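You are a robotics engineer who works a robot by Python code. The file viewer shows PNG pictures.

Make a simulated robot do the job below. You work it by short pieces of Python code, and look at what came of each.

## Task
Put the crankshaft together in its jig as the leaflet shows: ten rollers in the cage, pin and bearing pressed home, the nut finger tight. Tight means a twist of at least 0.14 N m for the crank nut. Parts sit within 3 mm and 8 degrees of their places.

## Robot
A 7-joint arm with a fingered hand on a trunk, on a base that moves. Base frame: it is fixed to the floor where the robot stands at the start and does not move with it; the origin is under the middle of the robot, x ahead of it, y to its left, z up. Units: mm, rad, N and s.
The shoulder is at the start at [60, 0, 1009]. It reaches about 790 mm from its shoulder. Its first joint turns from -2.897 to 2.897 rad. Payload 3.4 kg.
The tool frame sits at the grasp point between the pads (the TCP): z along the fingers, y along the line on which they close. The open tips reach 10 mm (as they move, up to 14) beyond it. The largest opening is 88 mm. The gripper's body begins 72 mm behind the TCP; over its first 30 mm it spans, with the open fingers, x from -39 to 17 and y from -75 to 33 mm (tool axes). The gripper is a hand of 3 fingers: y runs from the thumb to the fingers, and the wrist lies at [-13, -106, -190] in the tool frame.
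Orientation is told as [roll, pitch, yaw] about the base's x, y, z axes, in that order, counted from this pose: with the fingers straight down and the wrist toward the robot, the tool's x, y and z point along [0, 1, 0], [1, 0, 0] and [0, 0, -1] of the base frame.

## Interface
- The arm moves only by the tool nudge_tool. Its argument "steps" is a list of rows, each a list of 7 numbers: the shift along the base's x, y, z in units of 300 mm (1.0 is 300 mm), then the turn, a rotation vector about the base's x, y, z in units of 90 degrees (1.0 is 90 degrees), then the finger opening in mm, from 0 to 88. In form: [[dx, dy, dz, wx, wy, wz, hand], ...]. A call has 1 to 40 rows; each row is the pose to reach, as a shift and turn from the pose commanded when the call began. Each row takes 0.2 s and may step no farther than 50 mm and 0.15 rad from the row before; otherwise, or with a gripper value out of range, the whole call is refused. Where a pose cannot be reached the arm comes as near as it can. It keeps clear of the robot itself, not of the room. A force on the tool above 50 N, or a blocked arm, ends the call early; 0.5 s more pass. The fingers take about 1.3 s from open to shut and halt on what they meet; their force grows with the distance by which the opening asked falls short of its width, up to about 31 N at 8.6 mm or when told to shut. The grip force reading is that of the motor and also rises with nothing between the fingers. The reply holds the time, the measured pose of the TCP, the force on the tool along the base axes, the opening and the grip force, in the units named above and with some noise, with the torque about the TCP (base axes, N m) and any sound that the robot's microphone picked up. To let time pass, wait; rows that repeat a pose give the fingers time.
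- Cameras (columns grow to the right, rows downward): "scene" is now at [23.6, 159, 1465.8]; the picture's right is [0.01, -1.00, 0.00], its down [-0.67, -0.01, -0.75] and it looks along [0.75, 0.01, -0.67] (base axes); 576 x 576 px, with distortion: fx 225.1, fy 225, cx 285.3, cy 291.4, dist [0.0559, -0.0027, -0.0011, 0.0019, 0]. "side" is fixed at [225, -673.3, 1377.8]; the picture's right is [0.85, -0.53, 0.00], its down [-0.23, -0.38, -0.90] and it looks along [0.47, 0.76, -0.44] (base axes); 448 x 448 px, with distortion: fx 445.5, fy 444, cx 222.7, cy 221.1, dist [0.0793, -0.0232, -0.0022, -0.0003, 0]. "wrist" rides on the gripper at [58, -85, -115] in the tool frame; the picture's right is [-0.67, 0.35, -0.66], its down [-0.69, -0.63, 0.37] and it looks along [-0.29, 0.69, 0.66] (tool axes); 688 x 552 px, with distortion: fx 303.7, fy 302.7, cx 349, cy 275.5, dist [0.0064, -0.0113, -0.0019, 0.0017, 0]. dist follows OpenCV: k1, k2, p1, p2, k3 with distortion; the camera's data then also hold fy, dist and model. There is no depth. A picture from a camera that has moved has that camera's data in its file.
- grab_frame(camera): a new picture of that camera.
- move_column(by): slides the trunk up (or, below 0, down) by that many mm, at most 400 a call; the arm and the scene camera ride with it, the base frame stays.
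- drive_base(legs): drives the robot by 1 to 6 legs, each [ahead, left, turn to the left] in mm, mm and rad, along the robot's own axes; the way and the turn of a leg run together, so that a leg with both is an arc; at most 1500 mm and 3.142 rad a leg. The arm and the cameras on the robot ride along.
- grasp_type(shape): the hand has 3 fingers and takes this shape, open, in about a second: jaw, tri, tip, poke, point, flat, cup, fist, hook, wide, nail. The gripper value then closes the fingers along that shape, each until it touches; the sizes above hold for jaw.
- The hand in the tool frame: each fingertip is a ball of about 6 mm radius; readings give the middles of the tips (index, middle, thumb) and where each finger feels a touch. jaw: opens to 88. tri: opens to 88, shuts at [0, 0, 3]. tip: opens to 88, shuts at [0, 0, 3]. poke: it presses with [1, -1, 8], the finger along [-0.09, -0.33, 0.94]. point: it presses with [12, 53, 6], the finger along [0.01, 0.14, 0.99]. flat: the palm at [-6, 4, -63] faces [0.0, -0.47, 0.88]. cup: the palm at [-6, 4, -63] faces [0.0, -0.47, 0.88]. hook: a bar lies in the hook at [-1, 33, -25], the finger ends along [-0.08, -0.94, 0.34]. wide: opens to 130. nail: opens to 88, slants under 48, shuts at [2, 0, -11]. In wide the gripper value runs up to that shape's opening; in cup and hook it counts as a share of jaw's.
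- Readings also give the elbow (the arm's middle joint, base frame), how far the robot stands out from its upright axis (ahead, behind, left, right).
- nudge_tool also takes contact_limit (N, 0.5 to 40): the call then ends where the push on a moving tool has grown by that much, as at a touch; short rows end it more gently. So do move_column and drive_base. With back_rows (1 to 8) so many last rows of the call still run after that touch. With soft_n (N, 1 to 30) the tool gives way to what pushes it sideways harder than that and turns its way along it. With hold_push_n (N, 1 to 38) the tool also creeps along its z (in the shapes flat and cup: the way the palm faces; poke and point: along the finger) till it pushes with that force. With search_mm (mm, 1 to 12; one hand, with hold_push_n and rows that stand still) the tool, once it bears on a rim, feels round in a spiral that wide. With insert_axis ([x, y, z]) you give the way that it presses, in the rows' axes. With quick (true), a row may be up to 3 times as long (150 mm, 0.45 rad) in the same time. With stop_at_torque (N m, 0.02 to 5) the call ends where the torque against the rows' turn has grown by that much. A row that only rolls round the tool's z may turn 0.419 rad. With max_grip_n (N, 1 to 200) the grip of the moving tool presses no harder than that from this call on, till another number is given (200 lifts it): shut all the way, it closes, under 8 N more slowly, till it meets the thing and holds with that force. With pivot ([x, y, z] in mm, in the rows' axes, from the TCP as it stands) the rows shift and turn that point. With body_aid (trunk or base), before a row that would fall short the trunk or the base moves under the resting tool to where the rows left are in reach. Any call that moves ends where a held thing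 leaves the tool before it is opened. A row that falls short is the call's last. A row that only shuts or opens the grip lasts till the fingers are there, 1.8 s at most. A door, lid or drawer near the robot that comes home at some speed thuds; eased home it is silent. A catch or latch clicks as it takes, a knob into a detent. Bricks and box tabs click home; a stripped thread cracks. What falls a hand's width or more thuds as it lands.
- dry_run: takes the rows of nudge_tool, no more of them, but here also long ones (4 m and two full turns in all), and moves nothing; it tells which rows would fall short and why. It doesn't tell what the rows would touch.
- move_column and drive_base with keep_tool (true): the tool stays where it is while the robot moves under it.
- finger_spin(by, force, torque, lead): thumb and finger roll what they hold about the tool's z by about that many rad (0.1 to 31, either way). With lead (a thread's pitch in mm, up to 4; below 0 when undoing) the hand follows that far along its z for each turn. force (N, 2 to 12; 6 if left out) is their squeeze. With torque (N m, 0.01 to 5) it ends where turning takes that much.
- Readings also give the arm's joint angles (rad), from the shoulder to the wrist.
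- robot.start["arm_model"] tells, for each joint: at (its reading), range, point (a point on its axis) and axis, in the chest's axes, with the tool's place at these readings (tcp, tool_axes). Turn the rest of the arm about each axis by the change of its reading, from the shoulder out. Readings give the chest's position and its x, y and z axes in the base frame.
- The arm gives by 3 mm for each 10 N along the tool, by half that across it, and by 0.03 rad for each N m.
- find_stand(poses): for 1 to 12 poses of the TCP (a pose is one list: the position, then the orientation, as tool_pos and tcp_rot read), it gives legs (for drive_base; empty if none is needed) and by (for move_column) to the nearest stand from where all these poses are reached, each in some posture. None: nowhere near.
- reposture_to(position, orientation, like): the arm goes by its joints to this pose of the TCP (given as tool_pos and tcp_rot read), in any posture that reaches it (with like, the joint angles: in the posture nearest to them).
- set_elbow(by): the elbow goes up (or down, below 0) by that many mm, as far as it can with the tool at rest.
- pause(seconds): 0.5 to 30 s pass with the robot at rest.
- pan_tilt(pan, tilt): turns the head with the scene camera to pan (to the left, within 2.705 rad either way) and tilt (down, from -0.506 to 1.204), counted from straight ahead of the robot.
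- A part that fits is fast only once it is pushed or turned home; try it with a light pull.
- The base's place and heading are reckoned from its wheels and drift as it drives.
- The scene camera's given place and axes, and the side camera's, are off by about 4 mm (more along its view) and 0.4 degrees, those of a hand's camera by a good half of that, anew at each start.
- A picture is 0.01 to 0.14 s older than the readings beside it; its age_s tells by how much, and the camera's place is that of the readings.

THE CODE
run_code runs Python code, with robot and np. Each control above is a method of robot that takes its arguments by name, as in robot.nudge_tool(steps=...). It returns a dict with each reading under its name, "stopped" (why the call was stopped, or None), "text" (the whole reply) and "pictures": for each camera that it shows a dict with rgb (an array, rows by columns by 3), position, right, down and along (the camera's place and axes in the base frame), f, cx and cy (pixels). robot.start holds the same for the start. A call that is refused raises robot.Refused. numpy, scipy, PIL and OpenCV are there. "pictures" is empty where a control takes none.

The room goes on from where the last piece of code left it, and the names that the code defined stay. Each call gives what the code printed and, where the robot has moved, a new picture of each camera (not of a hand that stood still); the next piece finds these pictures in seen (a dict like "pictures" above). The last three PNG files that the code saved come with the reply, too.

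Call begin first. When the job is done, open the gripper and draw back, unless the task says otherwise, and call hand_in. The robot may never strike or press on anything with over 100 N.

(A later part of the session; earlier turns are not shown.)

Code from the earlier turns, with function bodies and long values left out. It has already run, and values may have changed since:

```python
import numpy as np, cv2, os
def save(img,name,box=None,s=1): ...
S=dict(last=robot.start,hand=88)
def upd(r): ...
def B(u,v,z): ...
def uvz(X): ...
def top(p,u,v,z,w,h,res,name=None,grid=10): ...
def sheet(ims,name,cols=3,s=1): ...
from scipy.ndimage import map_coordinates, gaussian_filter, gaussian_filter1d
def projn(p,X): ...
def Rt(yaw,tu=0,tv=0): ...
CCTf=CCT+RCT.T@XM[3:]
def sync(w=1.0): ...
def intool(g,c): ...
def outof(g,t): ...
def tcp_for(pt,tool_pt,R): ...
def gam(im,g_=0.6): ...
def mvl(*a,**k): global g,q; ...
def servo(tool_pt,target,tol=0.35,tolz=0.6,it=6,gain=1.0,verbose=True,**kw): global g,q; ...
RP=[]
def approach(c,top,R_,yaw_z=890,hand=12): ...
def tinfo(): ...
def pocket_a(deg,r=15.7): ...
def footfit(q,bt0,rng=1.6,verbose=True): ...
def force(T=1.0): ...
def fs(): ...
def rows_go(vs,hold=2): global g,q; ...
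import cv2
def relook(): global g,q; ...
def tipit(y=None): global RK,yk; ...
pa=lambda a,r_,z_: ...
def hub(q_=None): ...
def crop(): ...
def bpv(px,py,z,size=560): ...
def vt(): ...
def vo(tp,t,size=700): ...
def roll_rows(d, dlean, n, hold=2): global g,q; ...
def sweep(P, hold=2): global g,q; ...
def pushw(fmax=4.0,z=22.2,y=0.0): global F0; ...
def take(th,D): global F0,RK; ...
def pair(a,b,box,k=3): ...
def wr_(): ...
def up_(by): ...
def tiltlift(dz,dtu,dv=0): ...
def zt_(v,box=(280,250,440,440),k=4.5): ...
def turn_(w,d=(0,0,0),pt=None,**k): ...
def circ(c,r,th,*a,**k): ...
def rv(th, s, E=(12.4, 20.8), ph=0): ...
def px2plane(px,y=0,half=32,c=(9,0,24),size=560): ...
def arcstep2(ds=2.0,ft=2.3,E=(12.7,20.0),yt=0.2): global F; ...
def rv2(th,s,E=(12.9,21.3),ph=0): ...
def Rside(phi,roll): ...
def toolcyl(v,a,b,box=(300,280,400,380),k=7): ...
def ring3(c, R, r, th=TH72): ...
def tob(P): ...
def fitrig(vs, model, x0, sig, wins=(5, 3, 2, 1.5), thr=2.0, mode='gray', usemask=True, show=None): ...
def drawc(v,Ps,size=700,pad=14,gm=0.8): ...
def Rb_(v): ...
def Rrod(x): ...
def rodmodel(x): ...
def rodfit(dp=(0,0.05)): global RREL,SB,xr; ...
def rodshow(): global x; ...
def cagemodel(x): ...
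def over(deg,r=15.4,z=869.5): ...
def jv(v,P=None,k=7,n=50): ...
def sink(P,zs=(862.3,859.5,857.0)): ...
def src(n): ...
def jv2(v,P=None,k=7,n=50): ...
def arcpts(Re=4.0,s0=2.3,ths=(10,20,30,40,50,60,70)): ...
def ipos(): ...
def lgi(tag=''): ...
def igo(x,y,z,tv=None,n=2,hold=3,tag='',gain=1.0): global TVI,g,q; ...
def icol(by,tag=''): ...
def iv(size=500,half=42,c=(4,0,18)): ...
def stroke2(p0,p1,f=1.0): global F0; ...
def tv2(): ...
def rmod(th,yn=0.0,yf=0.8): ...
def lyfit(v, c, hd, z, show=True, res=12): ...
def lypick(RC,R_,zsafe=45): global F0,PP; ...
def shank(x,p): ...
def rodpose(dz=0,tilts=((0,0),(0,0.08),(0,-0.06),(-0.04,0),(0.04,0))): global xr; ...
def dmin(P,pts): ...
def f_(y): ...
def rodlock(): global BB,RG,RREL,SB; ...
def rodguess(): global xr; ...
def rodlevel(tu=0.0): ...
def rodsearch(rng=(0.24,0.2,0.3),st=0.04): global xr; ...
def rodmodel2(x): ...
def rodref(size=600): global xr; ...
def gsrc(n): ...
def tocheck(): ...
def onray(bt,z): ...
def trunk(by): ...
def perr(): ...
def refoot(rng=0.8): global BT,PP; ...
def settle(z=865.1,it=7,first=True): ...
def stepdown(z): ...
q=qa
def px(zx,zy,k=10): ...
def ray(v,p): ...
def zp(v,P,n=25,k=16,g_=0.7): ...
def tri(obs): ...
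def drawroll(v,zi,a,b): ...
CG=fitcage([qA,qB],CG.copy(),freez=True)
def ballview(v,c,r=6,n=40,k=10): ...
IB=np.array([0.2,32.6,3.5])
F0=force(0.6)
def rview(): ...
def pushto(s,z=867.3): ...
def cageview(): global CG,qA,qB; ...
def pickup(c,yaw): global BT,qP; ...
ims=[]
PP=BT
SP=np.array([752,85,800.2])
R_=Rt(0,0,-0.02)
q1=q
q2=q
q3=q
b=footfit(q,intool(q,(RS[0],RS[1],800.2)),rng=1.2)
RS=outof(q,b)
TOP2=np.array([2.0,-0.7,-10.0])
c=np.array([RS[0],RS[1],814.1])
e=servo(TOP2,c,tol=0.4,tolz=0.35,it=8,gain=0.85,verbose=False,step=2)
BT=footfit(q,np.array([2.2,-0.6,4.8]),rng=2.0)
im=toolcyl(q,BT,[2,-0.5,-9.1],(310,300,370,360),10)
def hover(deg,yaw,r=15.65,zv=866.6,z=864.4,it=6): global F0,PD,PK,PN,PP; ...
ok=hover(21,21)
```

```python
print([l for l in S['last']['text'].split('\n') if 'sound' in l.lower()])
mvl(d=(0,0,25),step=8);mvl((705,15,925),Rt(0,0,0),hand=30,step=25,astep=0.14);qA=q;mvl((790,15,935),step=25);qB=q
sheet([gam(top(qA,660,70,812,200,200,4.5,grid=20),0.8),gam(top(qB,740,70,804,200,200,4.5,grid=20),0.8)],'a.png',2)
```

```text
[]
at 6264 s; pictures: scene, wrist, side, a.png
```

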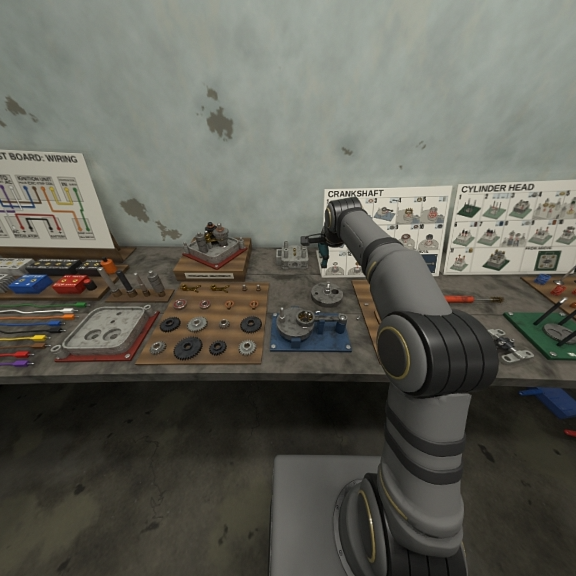

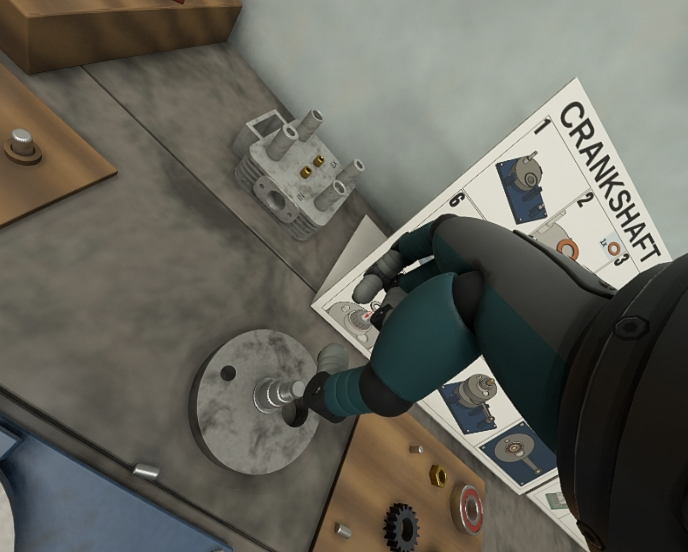

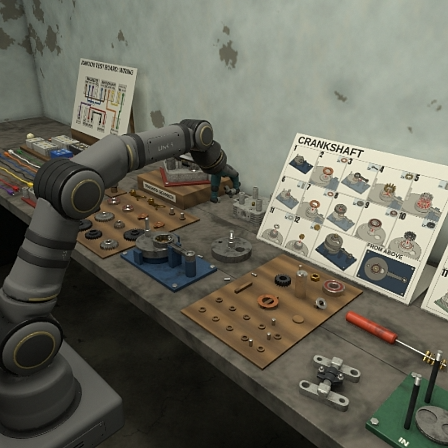

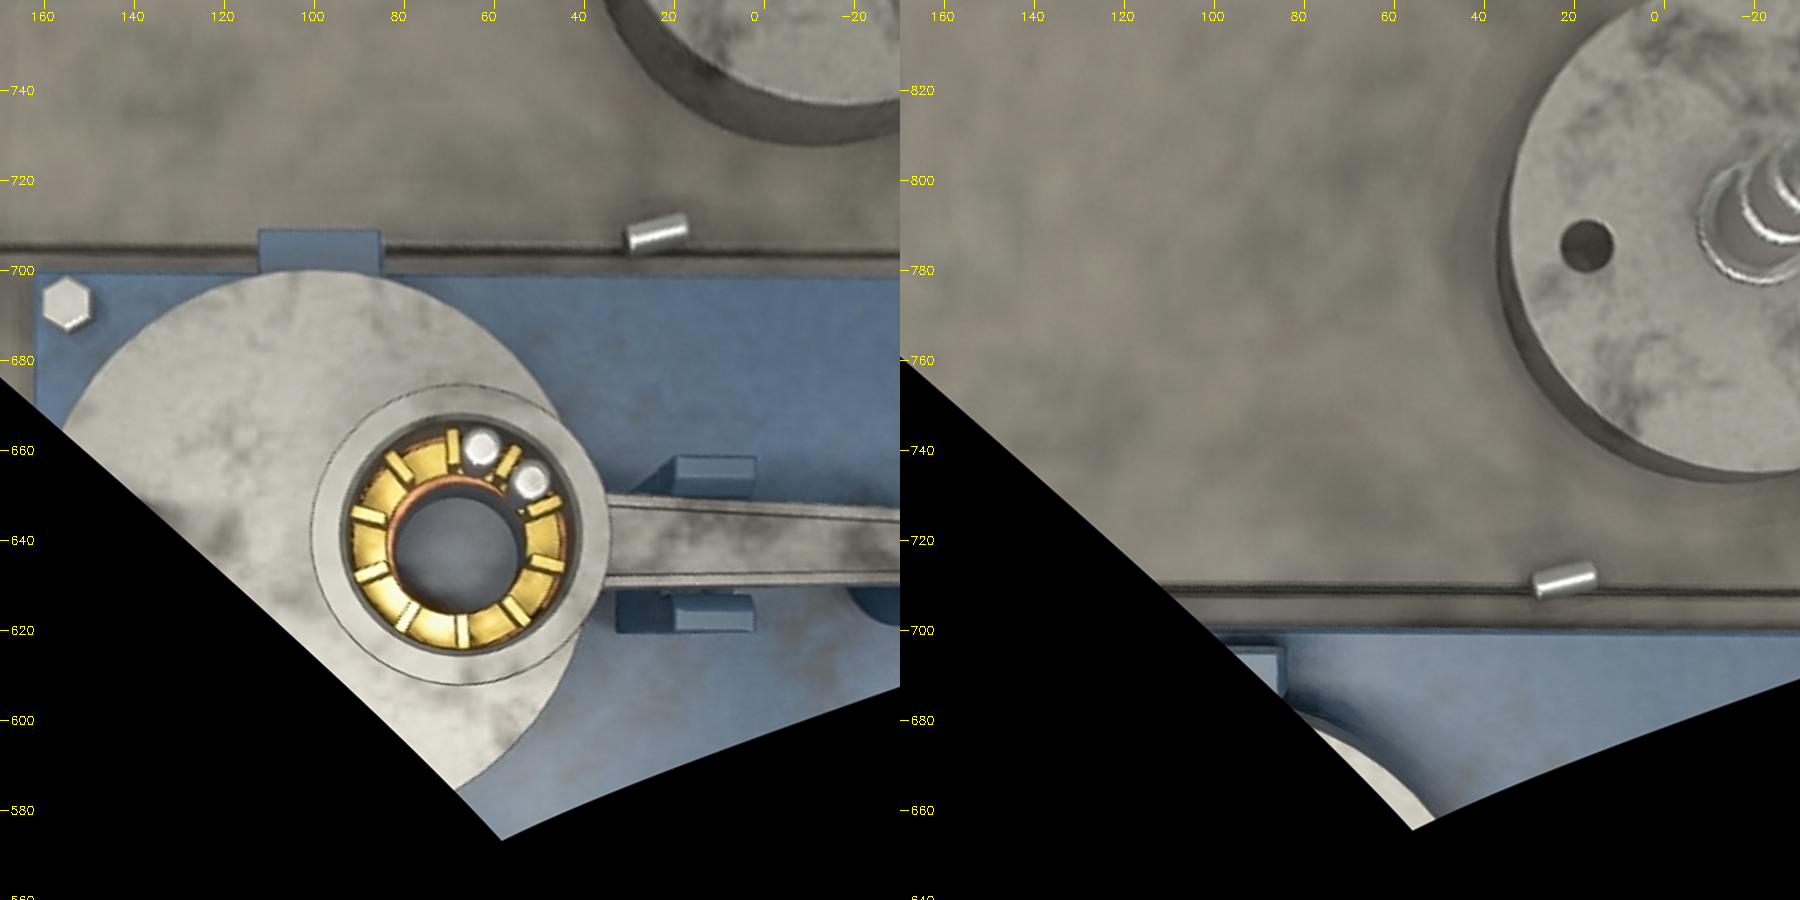

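```python
TOP3=np.array([1.2,-0.8,-7.5])
def held(): return bool(S['last'].get('touch')) and S['last']['touch'][0] is not None
def footz(b):
    # choose the depth on the ray from two priors: z about 6.9, y about -0.9
    k=(b[1]-CCTf[1])/(b[2]-CCTf[2]);zy=b[2]+(-0.9-b[1])/k;w1,w2=1/0.5**2,1/(0.5/k)**2
    return onray(b,(6.9*w1+zy*w2)/(w1+w2))
def pickup(c,yaw,grip=1.5):
    global qP,BT
    t=approach(c,TOP3,Rt(yaw,0,-0.02));a=q
    mvl(hand=0,max_grip_n=grip,hold=5);qP=q;tinfo()
    mvl(d=(0,0,12),step=4,hold=1);tinfo()
    if not held(): raise RuntimeError('no roller')
    return checkfoot()
def checkfoot():
    global BT
    mvl(d=(0,0,max(0,885-uvz(S['cp'])[2])),step=25,hold=0);mvl((720,40,895),Rt(0,0,0),step=35,hold=1);tinfo()
    if not held(): raise RuntimeError('roller lost')
    BT=footz(footfit(q,np.array([2.0,-0.8,6.9]),rng=3.0));print('BT',BT)
    return toolcyl(q,BT,[BT[0],-0.9,BT[2]-13.9],(310,300,370,360),10)
def hover(deg,yaw,r=15.65,zv=866.6,it=6):
    global PK,PD,PN,F0,PP
    PK=pocket_a(deg,r);PD=PK-CG[:2];PD/=np.linalg.norm(PD);PN=np.array([-PD[1],PD[0]]);PP=BT
    R_=Rt(np.radians(yaw),0,-0.02)
    mvl(tcp_for(np.r_[PK+PD*14,876],BT,R_),R_,step=20,astep=0.12,hold=1)
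    if not held(): print('LOST');return False
    mvl(d=np.r_[PK,870.0]-outof(q,BT),step=6,hold=1)
    e,er,et,zz=perr();mvl(d=np.r_[e*0.9,zv+2-zz],w=0,hold=1)
    for i in range(it):
        if not held(): print('LOST');return False
        e,er,et,zz=perr();trunk(min(zv-zz,-1.3));d=refoot();e,er,et,zz=perr();print(' settle er %.2f et %.2f z %.2f'%(er,et,zz),'gap',S['last']['finger_gap'],'dfoot',d[:2])
        if not held(): print('LOST');return False
        if abs(et)<0.35 and abs(er)<0.55: return True
        mvl(d=np.r_[e*0.7,zv+1.7-zz],w=0,hold=1)
    return False
im=pickup(RP[6],0.0); save(im,'a.png')
```

```text
pick err [ 0.19 -0.31  0.13] top in tool [ 0.89 -0.61 -7.63] sig 0.10
  t 6271.3 gap 2.1 grip 1.6 tips [  2.9   7.1 -10.2] [  1.7  -8.4 -11.5] touch [[1.0, 2.1, -6.8], None, [1.1, -4.1, -5.4]] F [0.13, 0.11, 0.66] 
  t 6272.3 gap 2.3 grip 1.4 tips [  2.9   7.1 -10.2] [  1.7  -8.4 -11.5] touch [[0.4, 3.0, -5.8], None, [0.0, -4.2, -5.8]] F [1.0, -0.2, -0.1] 
  t 6275.5 gap 1.9 grip 1.7 tips [  3.5   5.8 -10.3] [  1.7  -8.4 -11.5] touch [[0.9, 4.1, -5.7], None, [0.8, -4.3, -5.9]] F [0.4, 0.1, -0.3] 
  foot [ 0.73 -0.13  6.9 ] score 23.3 med 8.9
BT [ 0.9  -0.39  6.54]
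at 6276 s; pictures: scene, wrist, side, a.png
```

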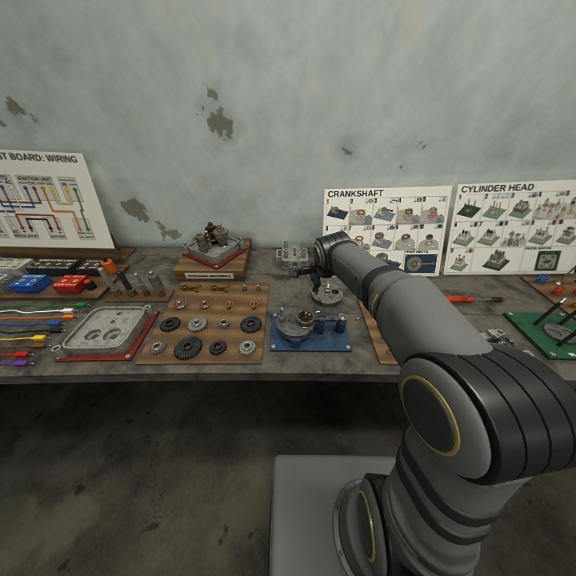

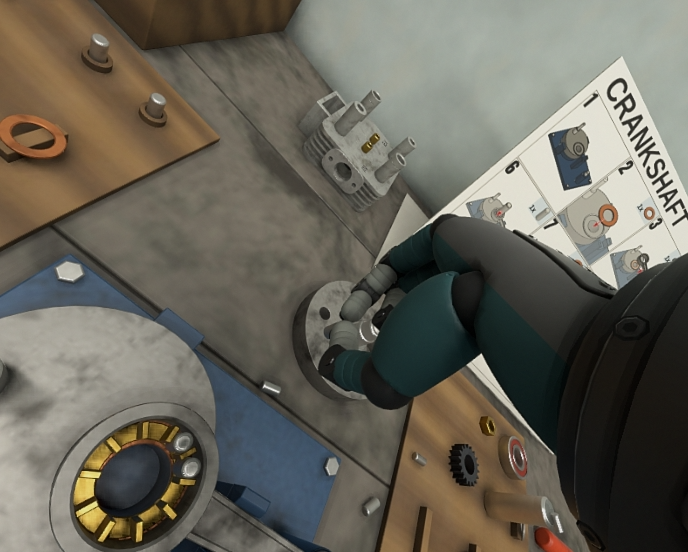

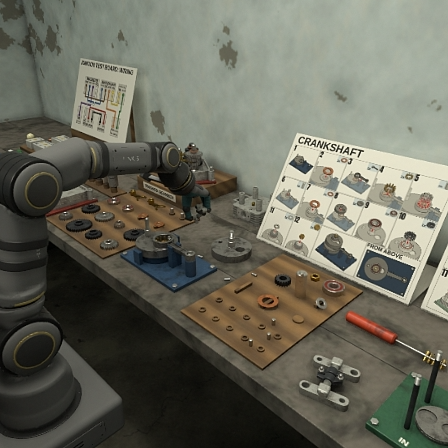

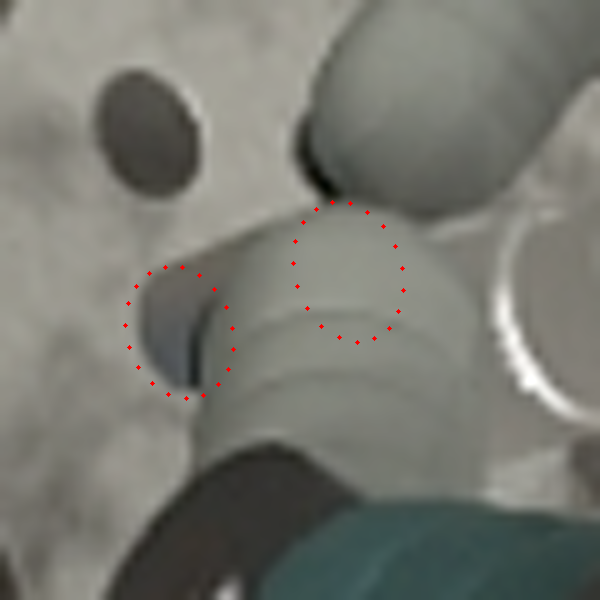

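```python
def lower(z=864.4,it=4,fit=True):
    for i in range(it):
        e,er,et,zz=perr();trunk(min(z-zz,-1.2));d=refoot() if fit else np.zeros(3);e,er,et,zz=perr();print(' low er %.2f et %.2f z %.2f'%(er,et,zz),'gap',S['last']['finger_gap'],'dfoot',d[:2])
        if not held(): print('LOST');return False
        if abs(et)<0.4 and abs(er)<0.7 and zz<z+0.6: return True
        if abs(et)>=0.4 or abs(er)>=0.7: mvl(d=np.r_[e*0.7,z+1.7-zz],w=0,hold=1)
    return False
ok=hover(21,21);print(ok,BT);ims=[jv(q,PK,k=10,n=30)]
if ok: ok=lower();print(ok)
ims.append(jv(q,PK,k=10,n=30));tinfo();sheet(ims,'a.png',2)
```

```text
settle er -2.10 et 0.94 z 866.84 gap 1.1 dfoot [-0.8  1. ]
LOST
False [0.1  0.62 6.54]
  t 6279.2 gap 1.1 grip 1.7 tips [  3.    4.9 -11.1] [  1.9  -6.8 -12. ] touch None F [0.1, 0.6, 0.0]
at 6279 s; pictures: scene, wrist, side, a.png
```

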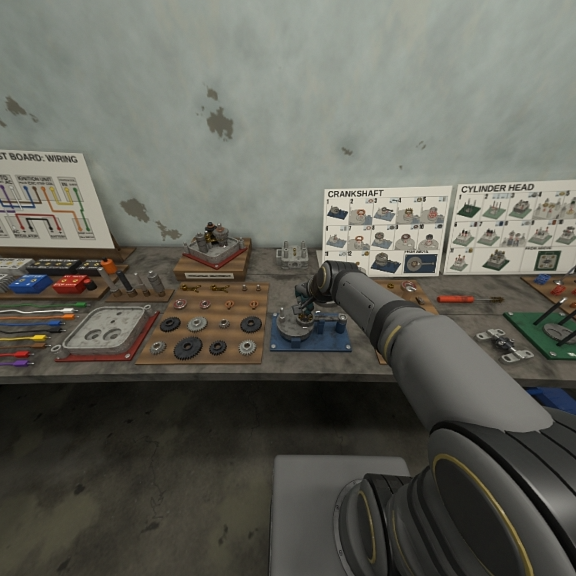

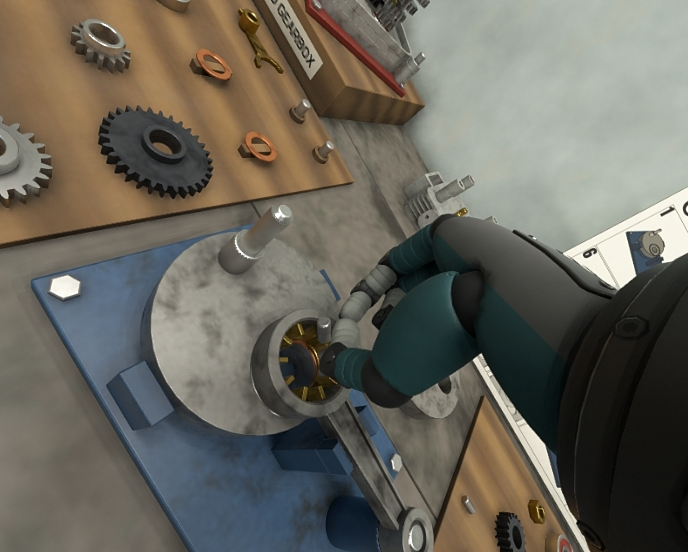

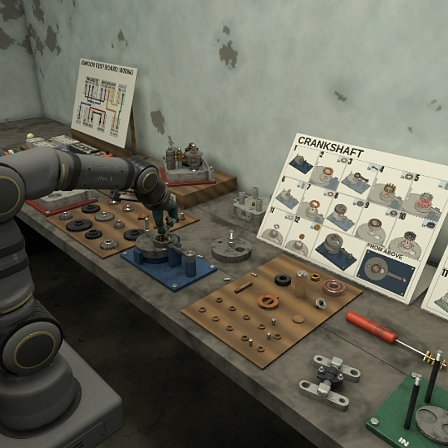

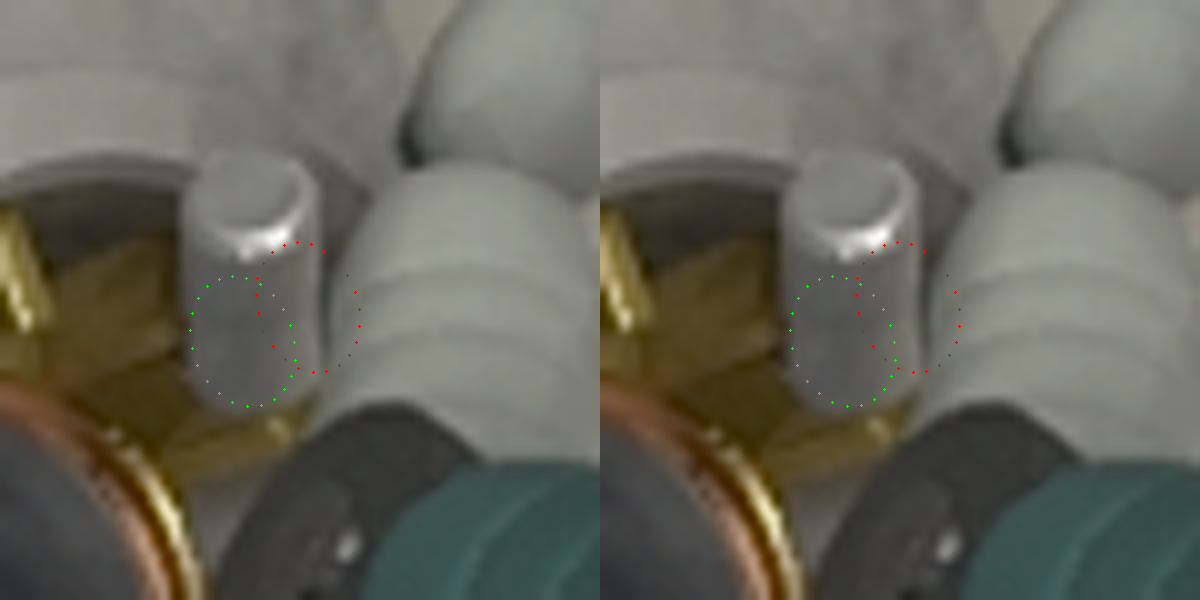

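```python
upd(robot.pause(seconds=1.5));relook();q0=q
trunk(10);mvl(d=(0,0,15),step=5);q1=q
mvl((705,5,915),Rt(0,0,0),step=20);qA=q
Pm=np.r_[PK+PN*3,866]
Z=[zp(v,Pm,25,12) for v in (q0,q1,qA)]
sheet([z[0] for z in Z],'a.png',3);save(gam(top(qA,635,69,866,56,56,12,grid=5),0.8),'b.png')
```

```text
at 6284 s; pictures: scene, wrist, side, a.png, b.png
```

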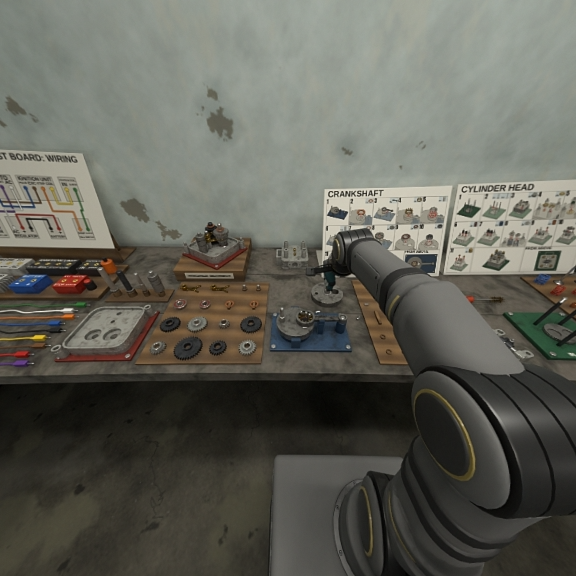

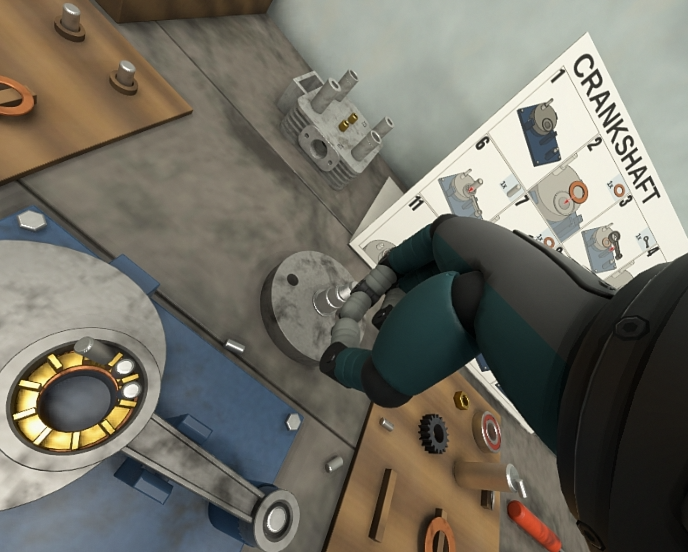

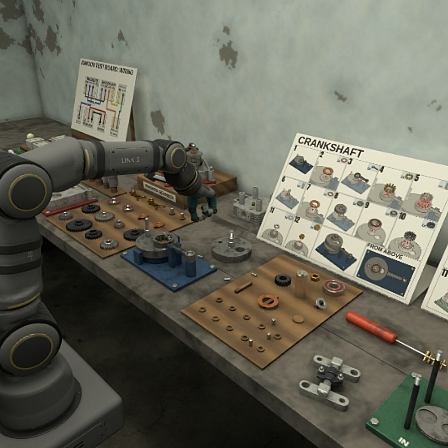

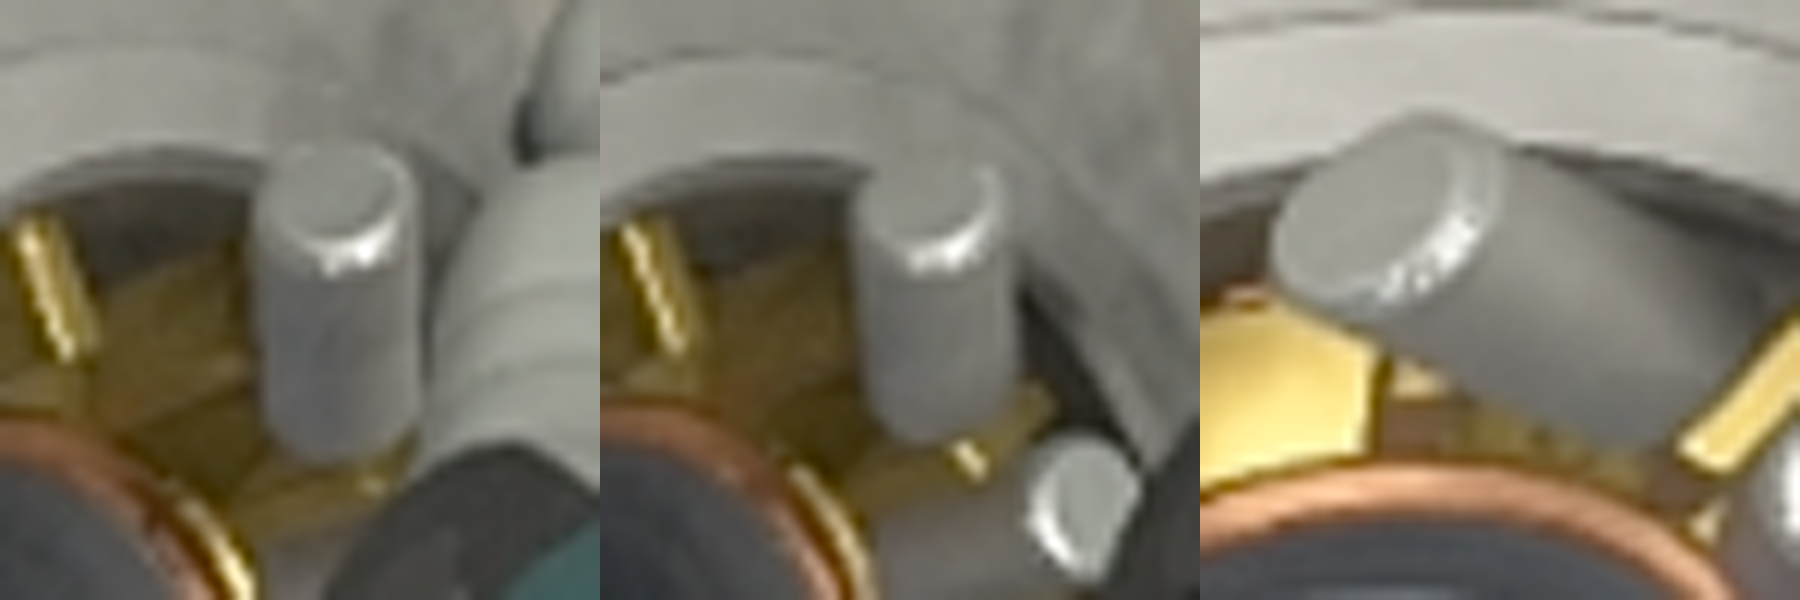

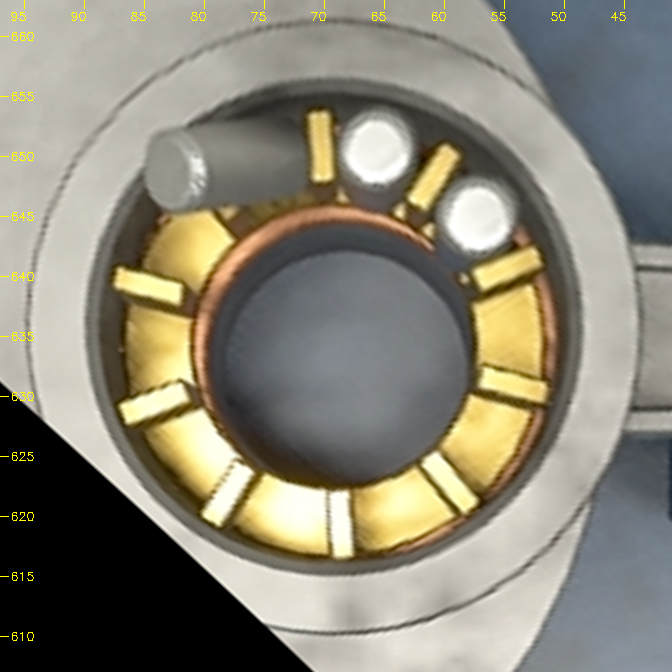

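```python
TP=tri([(q0,Z[0][1],(335,190)),(q1,Z[1][1],(325,190)),(qA,Z[2][1],(165,205))]);FT=tri([(q0,Z[0][1],(338,400)),(q1,Z[1][1],(338,380)),(qA,Z[2][1],(500,375))]);print(TP,FT,np.linalg.norm(TP-FT))
DD=(FT-TP)[:2];DD/=np.linalg.norm(DD);print(DD)
r=upd(robot.grasp_type(shape='tip'));S['hand']=88;sync();R_=Rt(np.radians(60),0,0)
P0=np.r_[TP[:2]-DD*11.5,874.3]
mvl(tcp_for(P0+[0,0,25],IB,R_),R_,hand=52,max_grip_n=20,step=20,astep=0.12,hold=3);IB=np.array(S['last']['fingertips'][0],float)*0.5+0.5*np.array([0.2,32.6,3.5]);PP=IB;tinfo();im0=ballview(q,IB,n=32,k=9)
mvl(d=P0+[0,0,5]-outof(q,IB),step=5);servo(IB,P0+[0,0,3],tol=0.6,tolz=1.0,it=3,verbose=False);F0=force(0.5)
print(servo(IB,P0,tol=0.6,tolz=0.5,it=3,verbose=False,step=1.5,gain=0.8));tinfo()
ims=[im0,rview()]+[pushto(s,874.3) for s in (-8.5,-6.5,-5.0,-3.5)]
sheet(ims,'a.png',3)
```

```text
[647.51  82.53 872.47] [651.21  73.09 861.14] 15.211987644637615
[ 0.36 -0.93]
  t 6287.6 gap 53.6 grip 0.0 tips [ 0.6 32.4  2.8] [ -0.4 -33.7   2.9] touch None F [-0.28, 0.35, -0.09] 
[ 0.29 -0.97  0.9 ]
  t 6292.6 gap 53.6 grip 0.0 tips [ 0.6 32.4  2.8] [ -0.4 -33.7   2.9] touch None F [0.44, 0.3, 0.08] 
s -7.07 t 0.38 z 874.42 None [0.3 0.5 0.2]
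s -6.73 t -0.12 z 874.27 None [-0.3  0.4  0.4]
s -5.51 t 0.57 z 874.73 None [-0.2  0.3 -0.2]
s -3.90 t -0.81 z 873.82 None [0.2 0.3 2. ]
at 6298 s; pictures: scene, wrist, side, a.png
```

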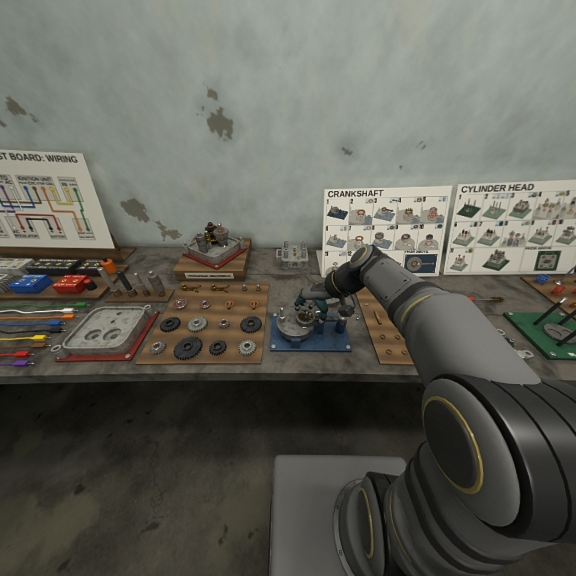

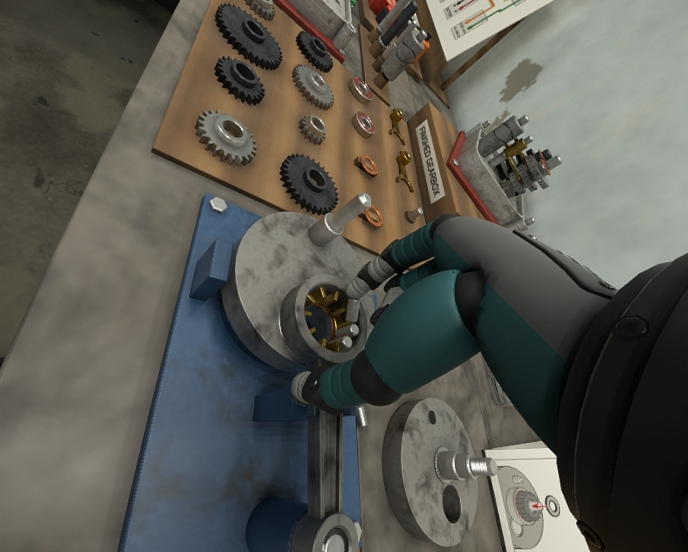

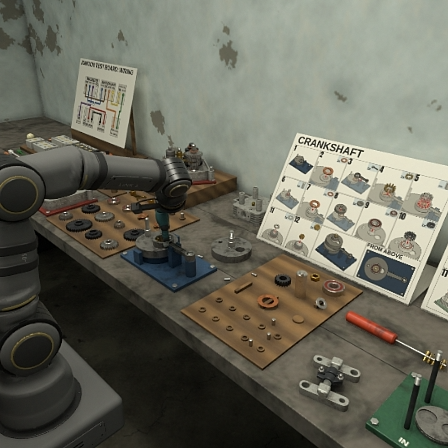

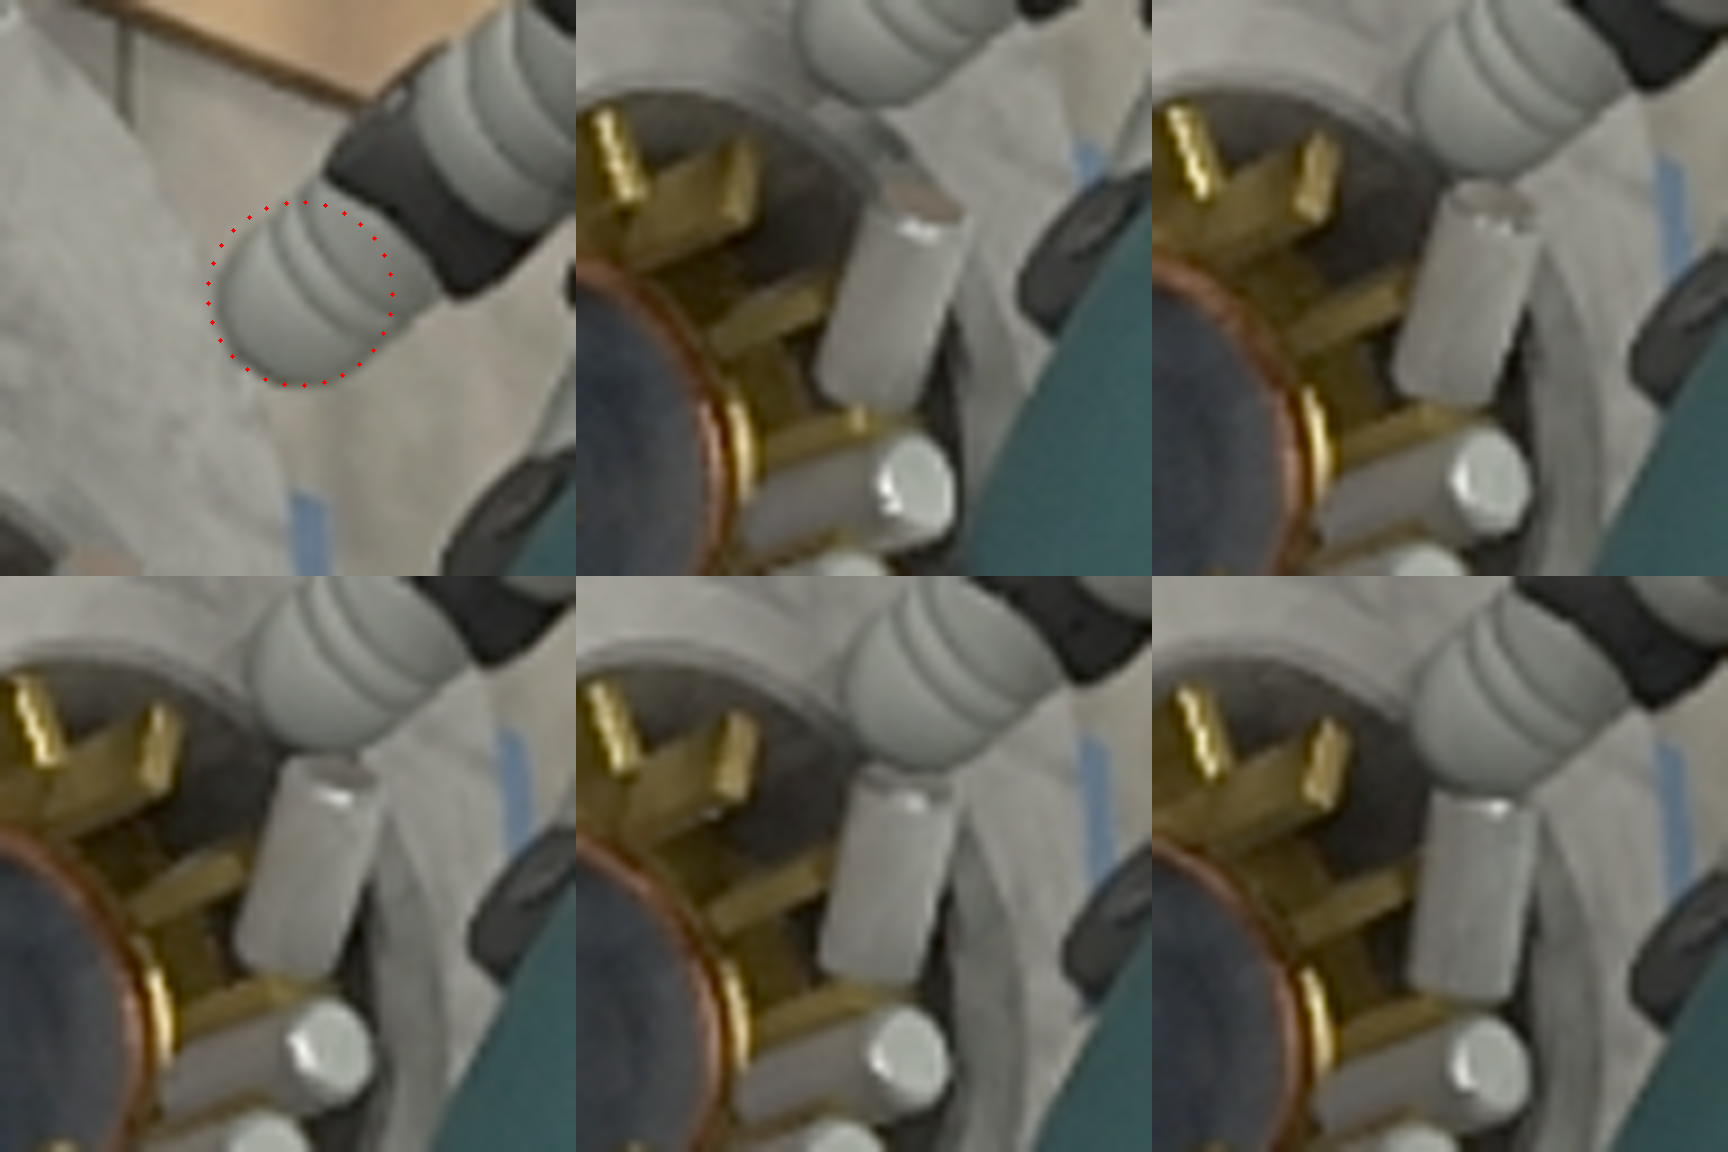

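```python
def stroke_(f,u,n=5):
    rows_go([np.r_[DD*f*k/n,u*k/n] for k in range(1,n+1)],hold=2);c=outof(q,IB);print('s %.2f t %.2f z %.2f'%((c[:2]-TP[:2])@DD,np.cross(DD,c[:2]-TP[:2]),c[2]),S['last'].get('touch'),(fs()-F0).round(1));return rview()
ims=[stroke_(2.2,1.4),stroke_(2.0,1.1)]
sheet(ims,'a.png',2)
```

```text
s -1.63 t -0.45 z 874.87 None [0.6 0.4 0. ]
s 0.21 t -0.75 z 876.66 None [0.1 0.4 0.5]
at 6304 s; pictures: scene, wrist, side, a.png
```

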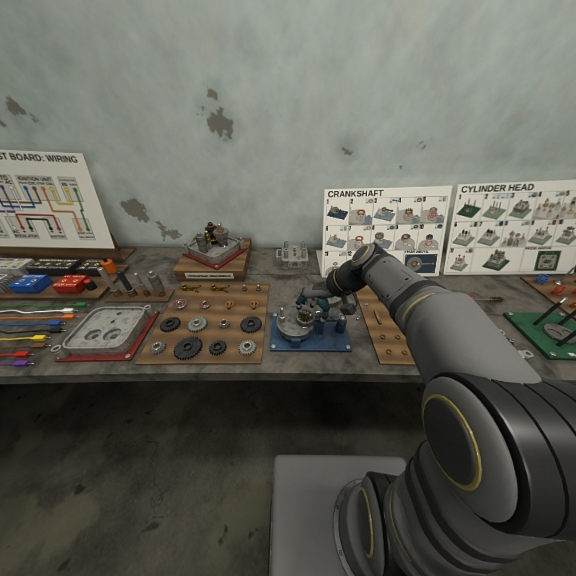

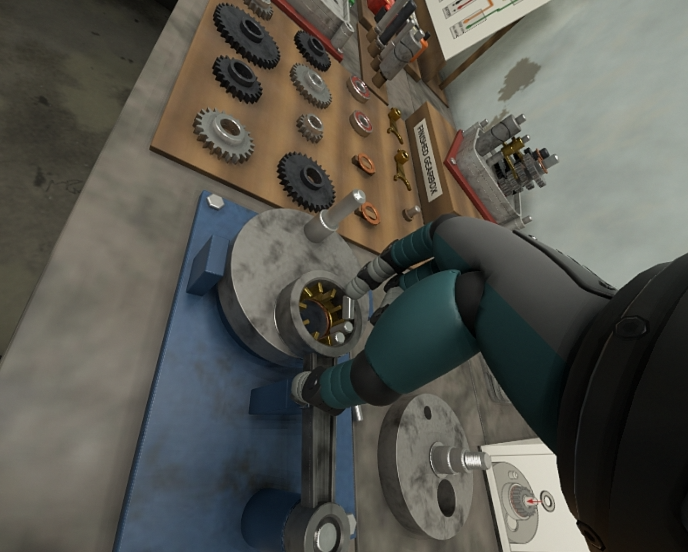

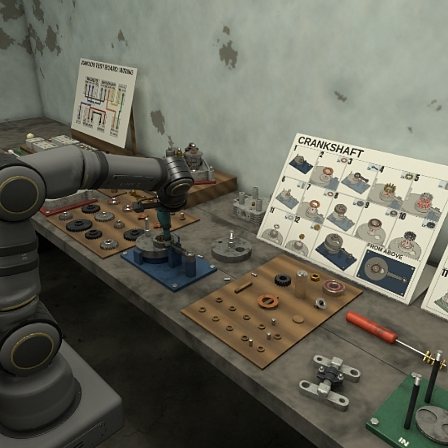

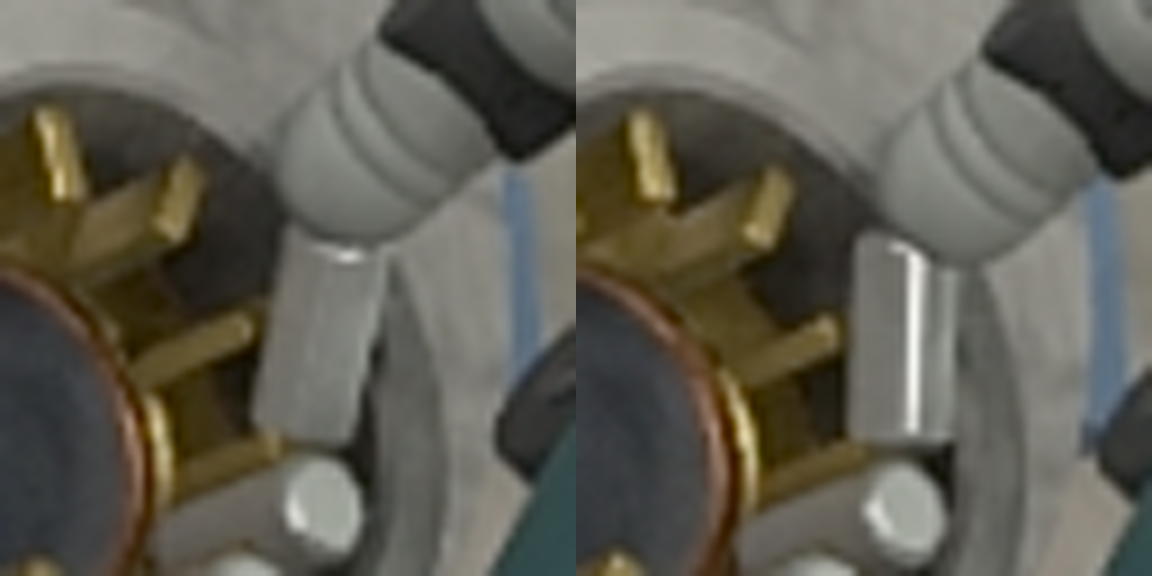

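```python
q0=q;trunk(10);q1=q;mvl(d=(0,0,15),step=5)
mvl((705,5,915),Rt(0,0,0),step=20,astep=0.12);qA=q;mvl((665,-10,900));qB=q
Z=[zp(v,Pm,25,12) for v in (q1,qA,qB)]
sheet([z[0] for z in Z],'a.png',3);save(gam(top(qA,635,69,867,56,56,12,grid=5),0.8),'b.png')
```

```text
at 6310 s; pictures: scene, wrist, side, a.png, b.png
```

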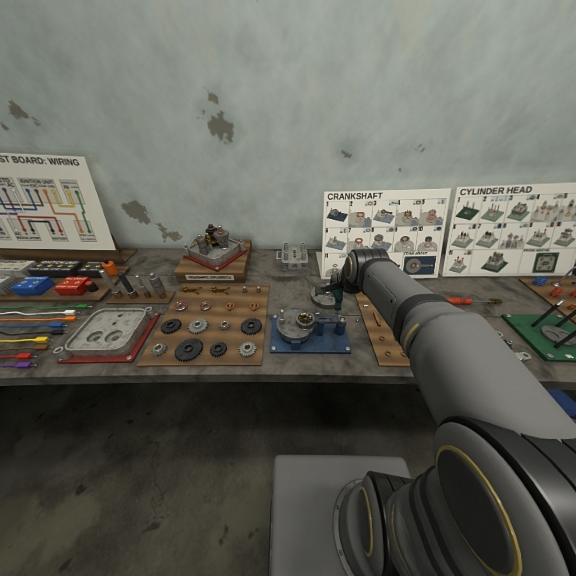

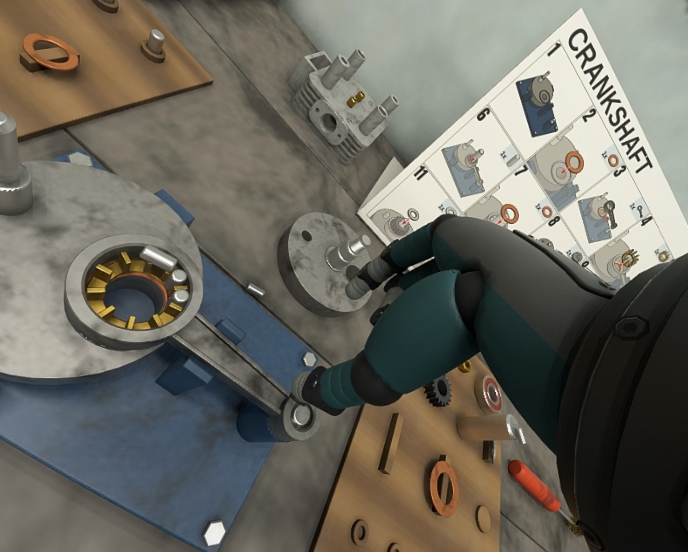

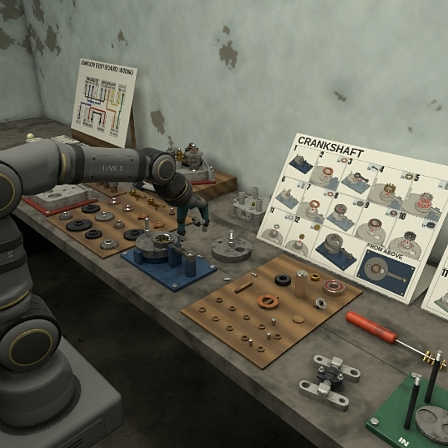

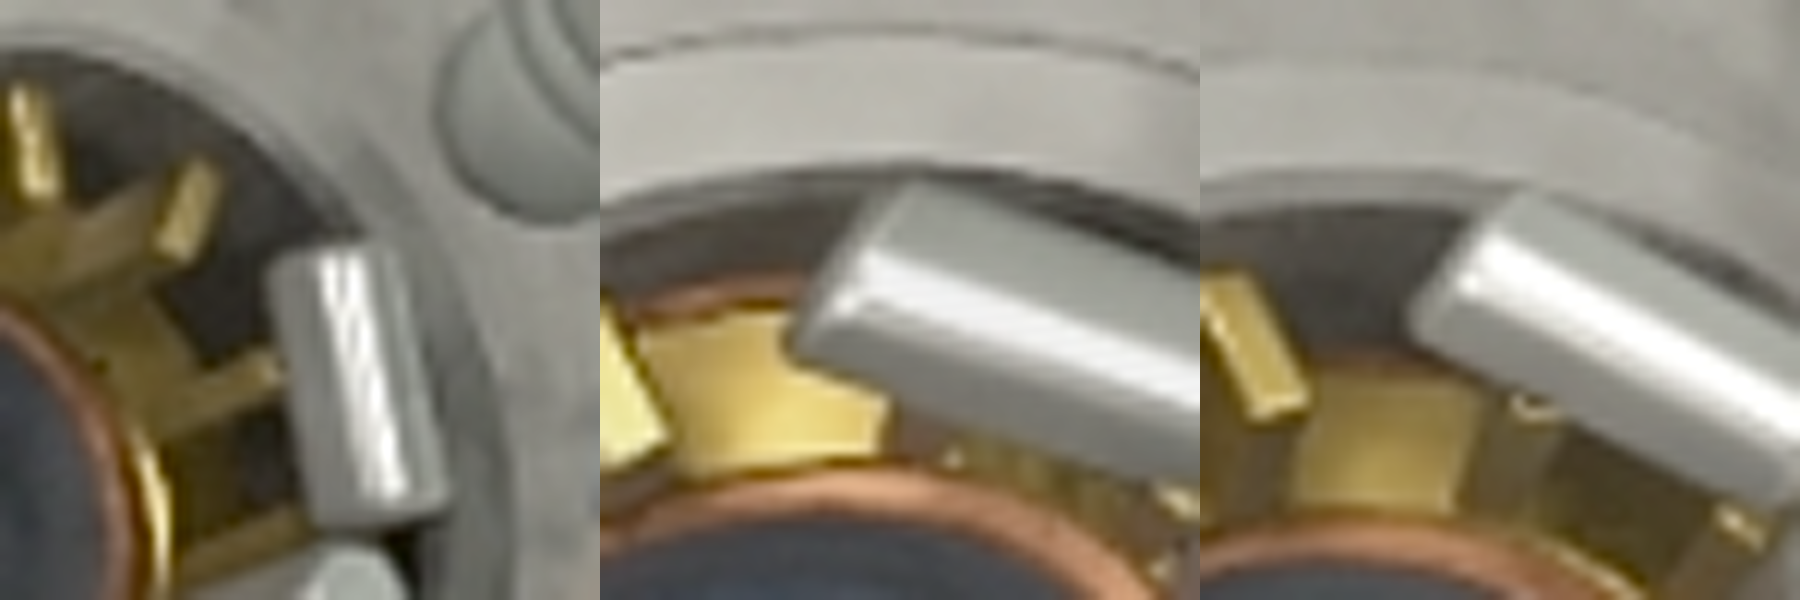

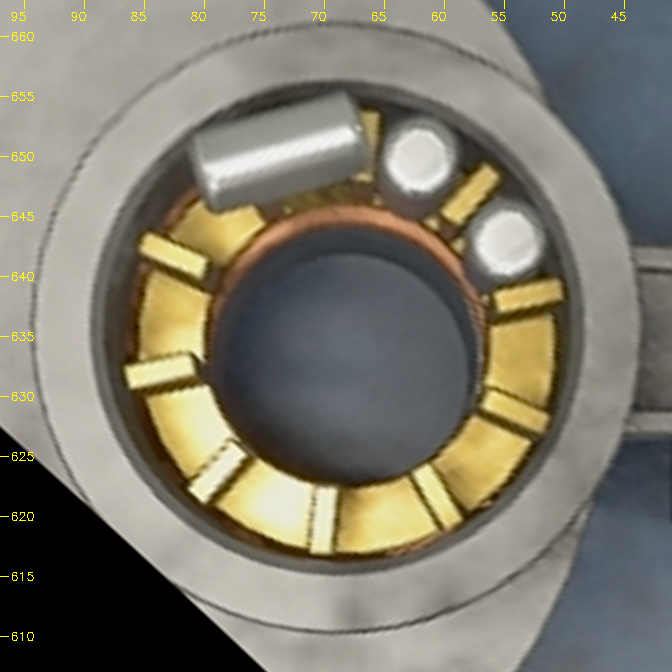

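```python
def cylfit(views,c,hd,tilt=0.0,free=(0,1,2,3,4)):
    # fit a lying roller (centre, heading, slope) to its outline in several views
    ims=[np.log(gaussian_filter(v['rgb'].astype(float),(0.6,0.6,0))+15) for v in views]
    def outline(x,v):
        a=np.array([np.cos(x[3])*np.cos(x[4]),np.sin(x[3])*np.cos(x[4]),np.sin(x[4])]);e1=np.cross(a,[0,0,1.]);e1/=np.linalg.norm(e1);e2=np.cross(a,e1);t=np.linspace(0,2*np.pi,24,endpoint=False);ring=np.outer(np.cos(t),e1)+np.outer(np.sin(t),e2)
        P=np.vstack([x[:3]+s*a+r*ring for s,r in ((-6.95,2.7),(-6.2,3.42),(6.2,3.42),(6.95,2.7))]);p=projn(v,np.array([B(*k) for k in P]))
        from scipy.spatial import ConvexHull
        h=p[ConvexHull(p).vertices];h=np.vstack([h,h[:1]]);L=np.r_[0,np.cumsum(np.linalg.norm(np.diff(h,axis=0),axis=1))];s=np.linspace(0,L[-1],60,endpoint=False);o=np.c_[np.interp(s,L,h[:,0]),np.interp(s,L,h[:,1])]
        tt=np.roll(o,-1,0)-np.roll(o,1,0);n=np.c_[tt[:,1],-tt[:,0]];return o,n/np.linalg.norm(n,axis=1)[:,None]
    def sc(x,w):
        s=0
        for v,im in zip(views,ims):
            o,n=outline(x,v);d=np.stack([map_coordinates(im[...,k],(o+w*n).T[::-1],order=1)-map_coordinates(im[...,k],(o-w*n).T[::-1],order=1) for k in range(3)],1);s+=np.sqrt(np.linalg.norm(d,axis=1)+0.02).mean()
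        return s
    x=np.r_[c,np.radians(hd),np.radians(tilt)].astype(float);st_=np.array([1,1,1,0.1,0.1])
    for w,h in ((1.2,0.6),(0.8,0.3),(0.6,0.12)):
        b=sc(x,w)
        for it in range(8):
            ch=False
            for i in free:
                for sg in (1,-1):
                    y=x.copy();y[i]+=sg*h*st_[i];s=sc(y,w)
                    if s>b: b=s;x=y;ch=True;break
            if not ch: break
    out=[]
    for v in views:
        im,(x0,y0,k)=zp(v,x[:3],30,9)
        for p in outline(x,v)[0]: cv2.circle(im,(int((p[0]-x0+.5)*k),int((p[1]-y0+.5)*k)),2,(255,0,0),-1)
        out.append(im)
    print('cyl',x[:3].round(2),np.degrees(x[3:]).round(1),'%.2f'%b);return x,out
xl,ims=cylfit([q1,qA,qB],[650.2,73.6,867.2],104,2)
sheet(ims,'a.png',3)
r=upd(robot.grasp_type(shape='nail'));S['hand']=88;sync();R_=Rt(xl[3],0,0);c=xl[:3]+[0,0,3.45];T_=np.array([1.3,-0.8,-7.2]);PP=T_
mvl(tcp_for(c+[0,0,25],T_,R_),R_,hand=16,step=20,astep=0.13,hold=3); mvl(d=c+[0,0,6]-outof(q,T_),step=5); print(servo(T_,c+[0,0,4],tol=0.5,tolz=1,it=4,verbose=False),q['nin'],q['sig']); tinfo(); save(zt_(q,(290,270,410,390),6),'b.png')
```

```text
cyl [650.2   73.72 867.2 ] [106.8   2. ] 2.19
[-0.2  -0.15 -0.53] 78 0.08784546024357111
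  t 6316.7 gap 15.9 grip 0.1 tips [  1.5  14.1 -10.3] [  2.1 -15.2 -12.3] touch None F [0.07, 0.02, -0.31] 
at 6317 s; pictures: scene, wrist, side, a.png, b.png
```

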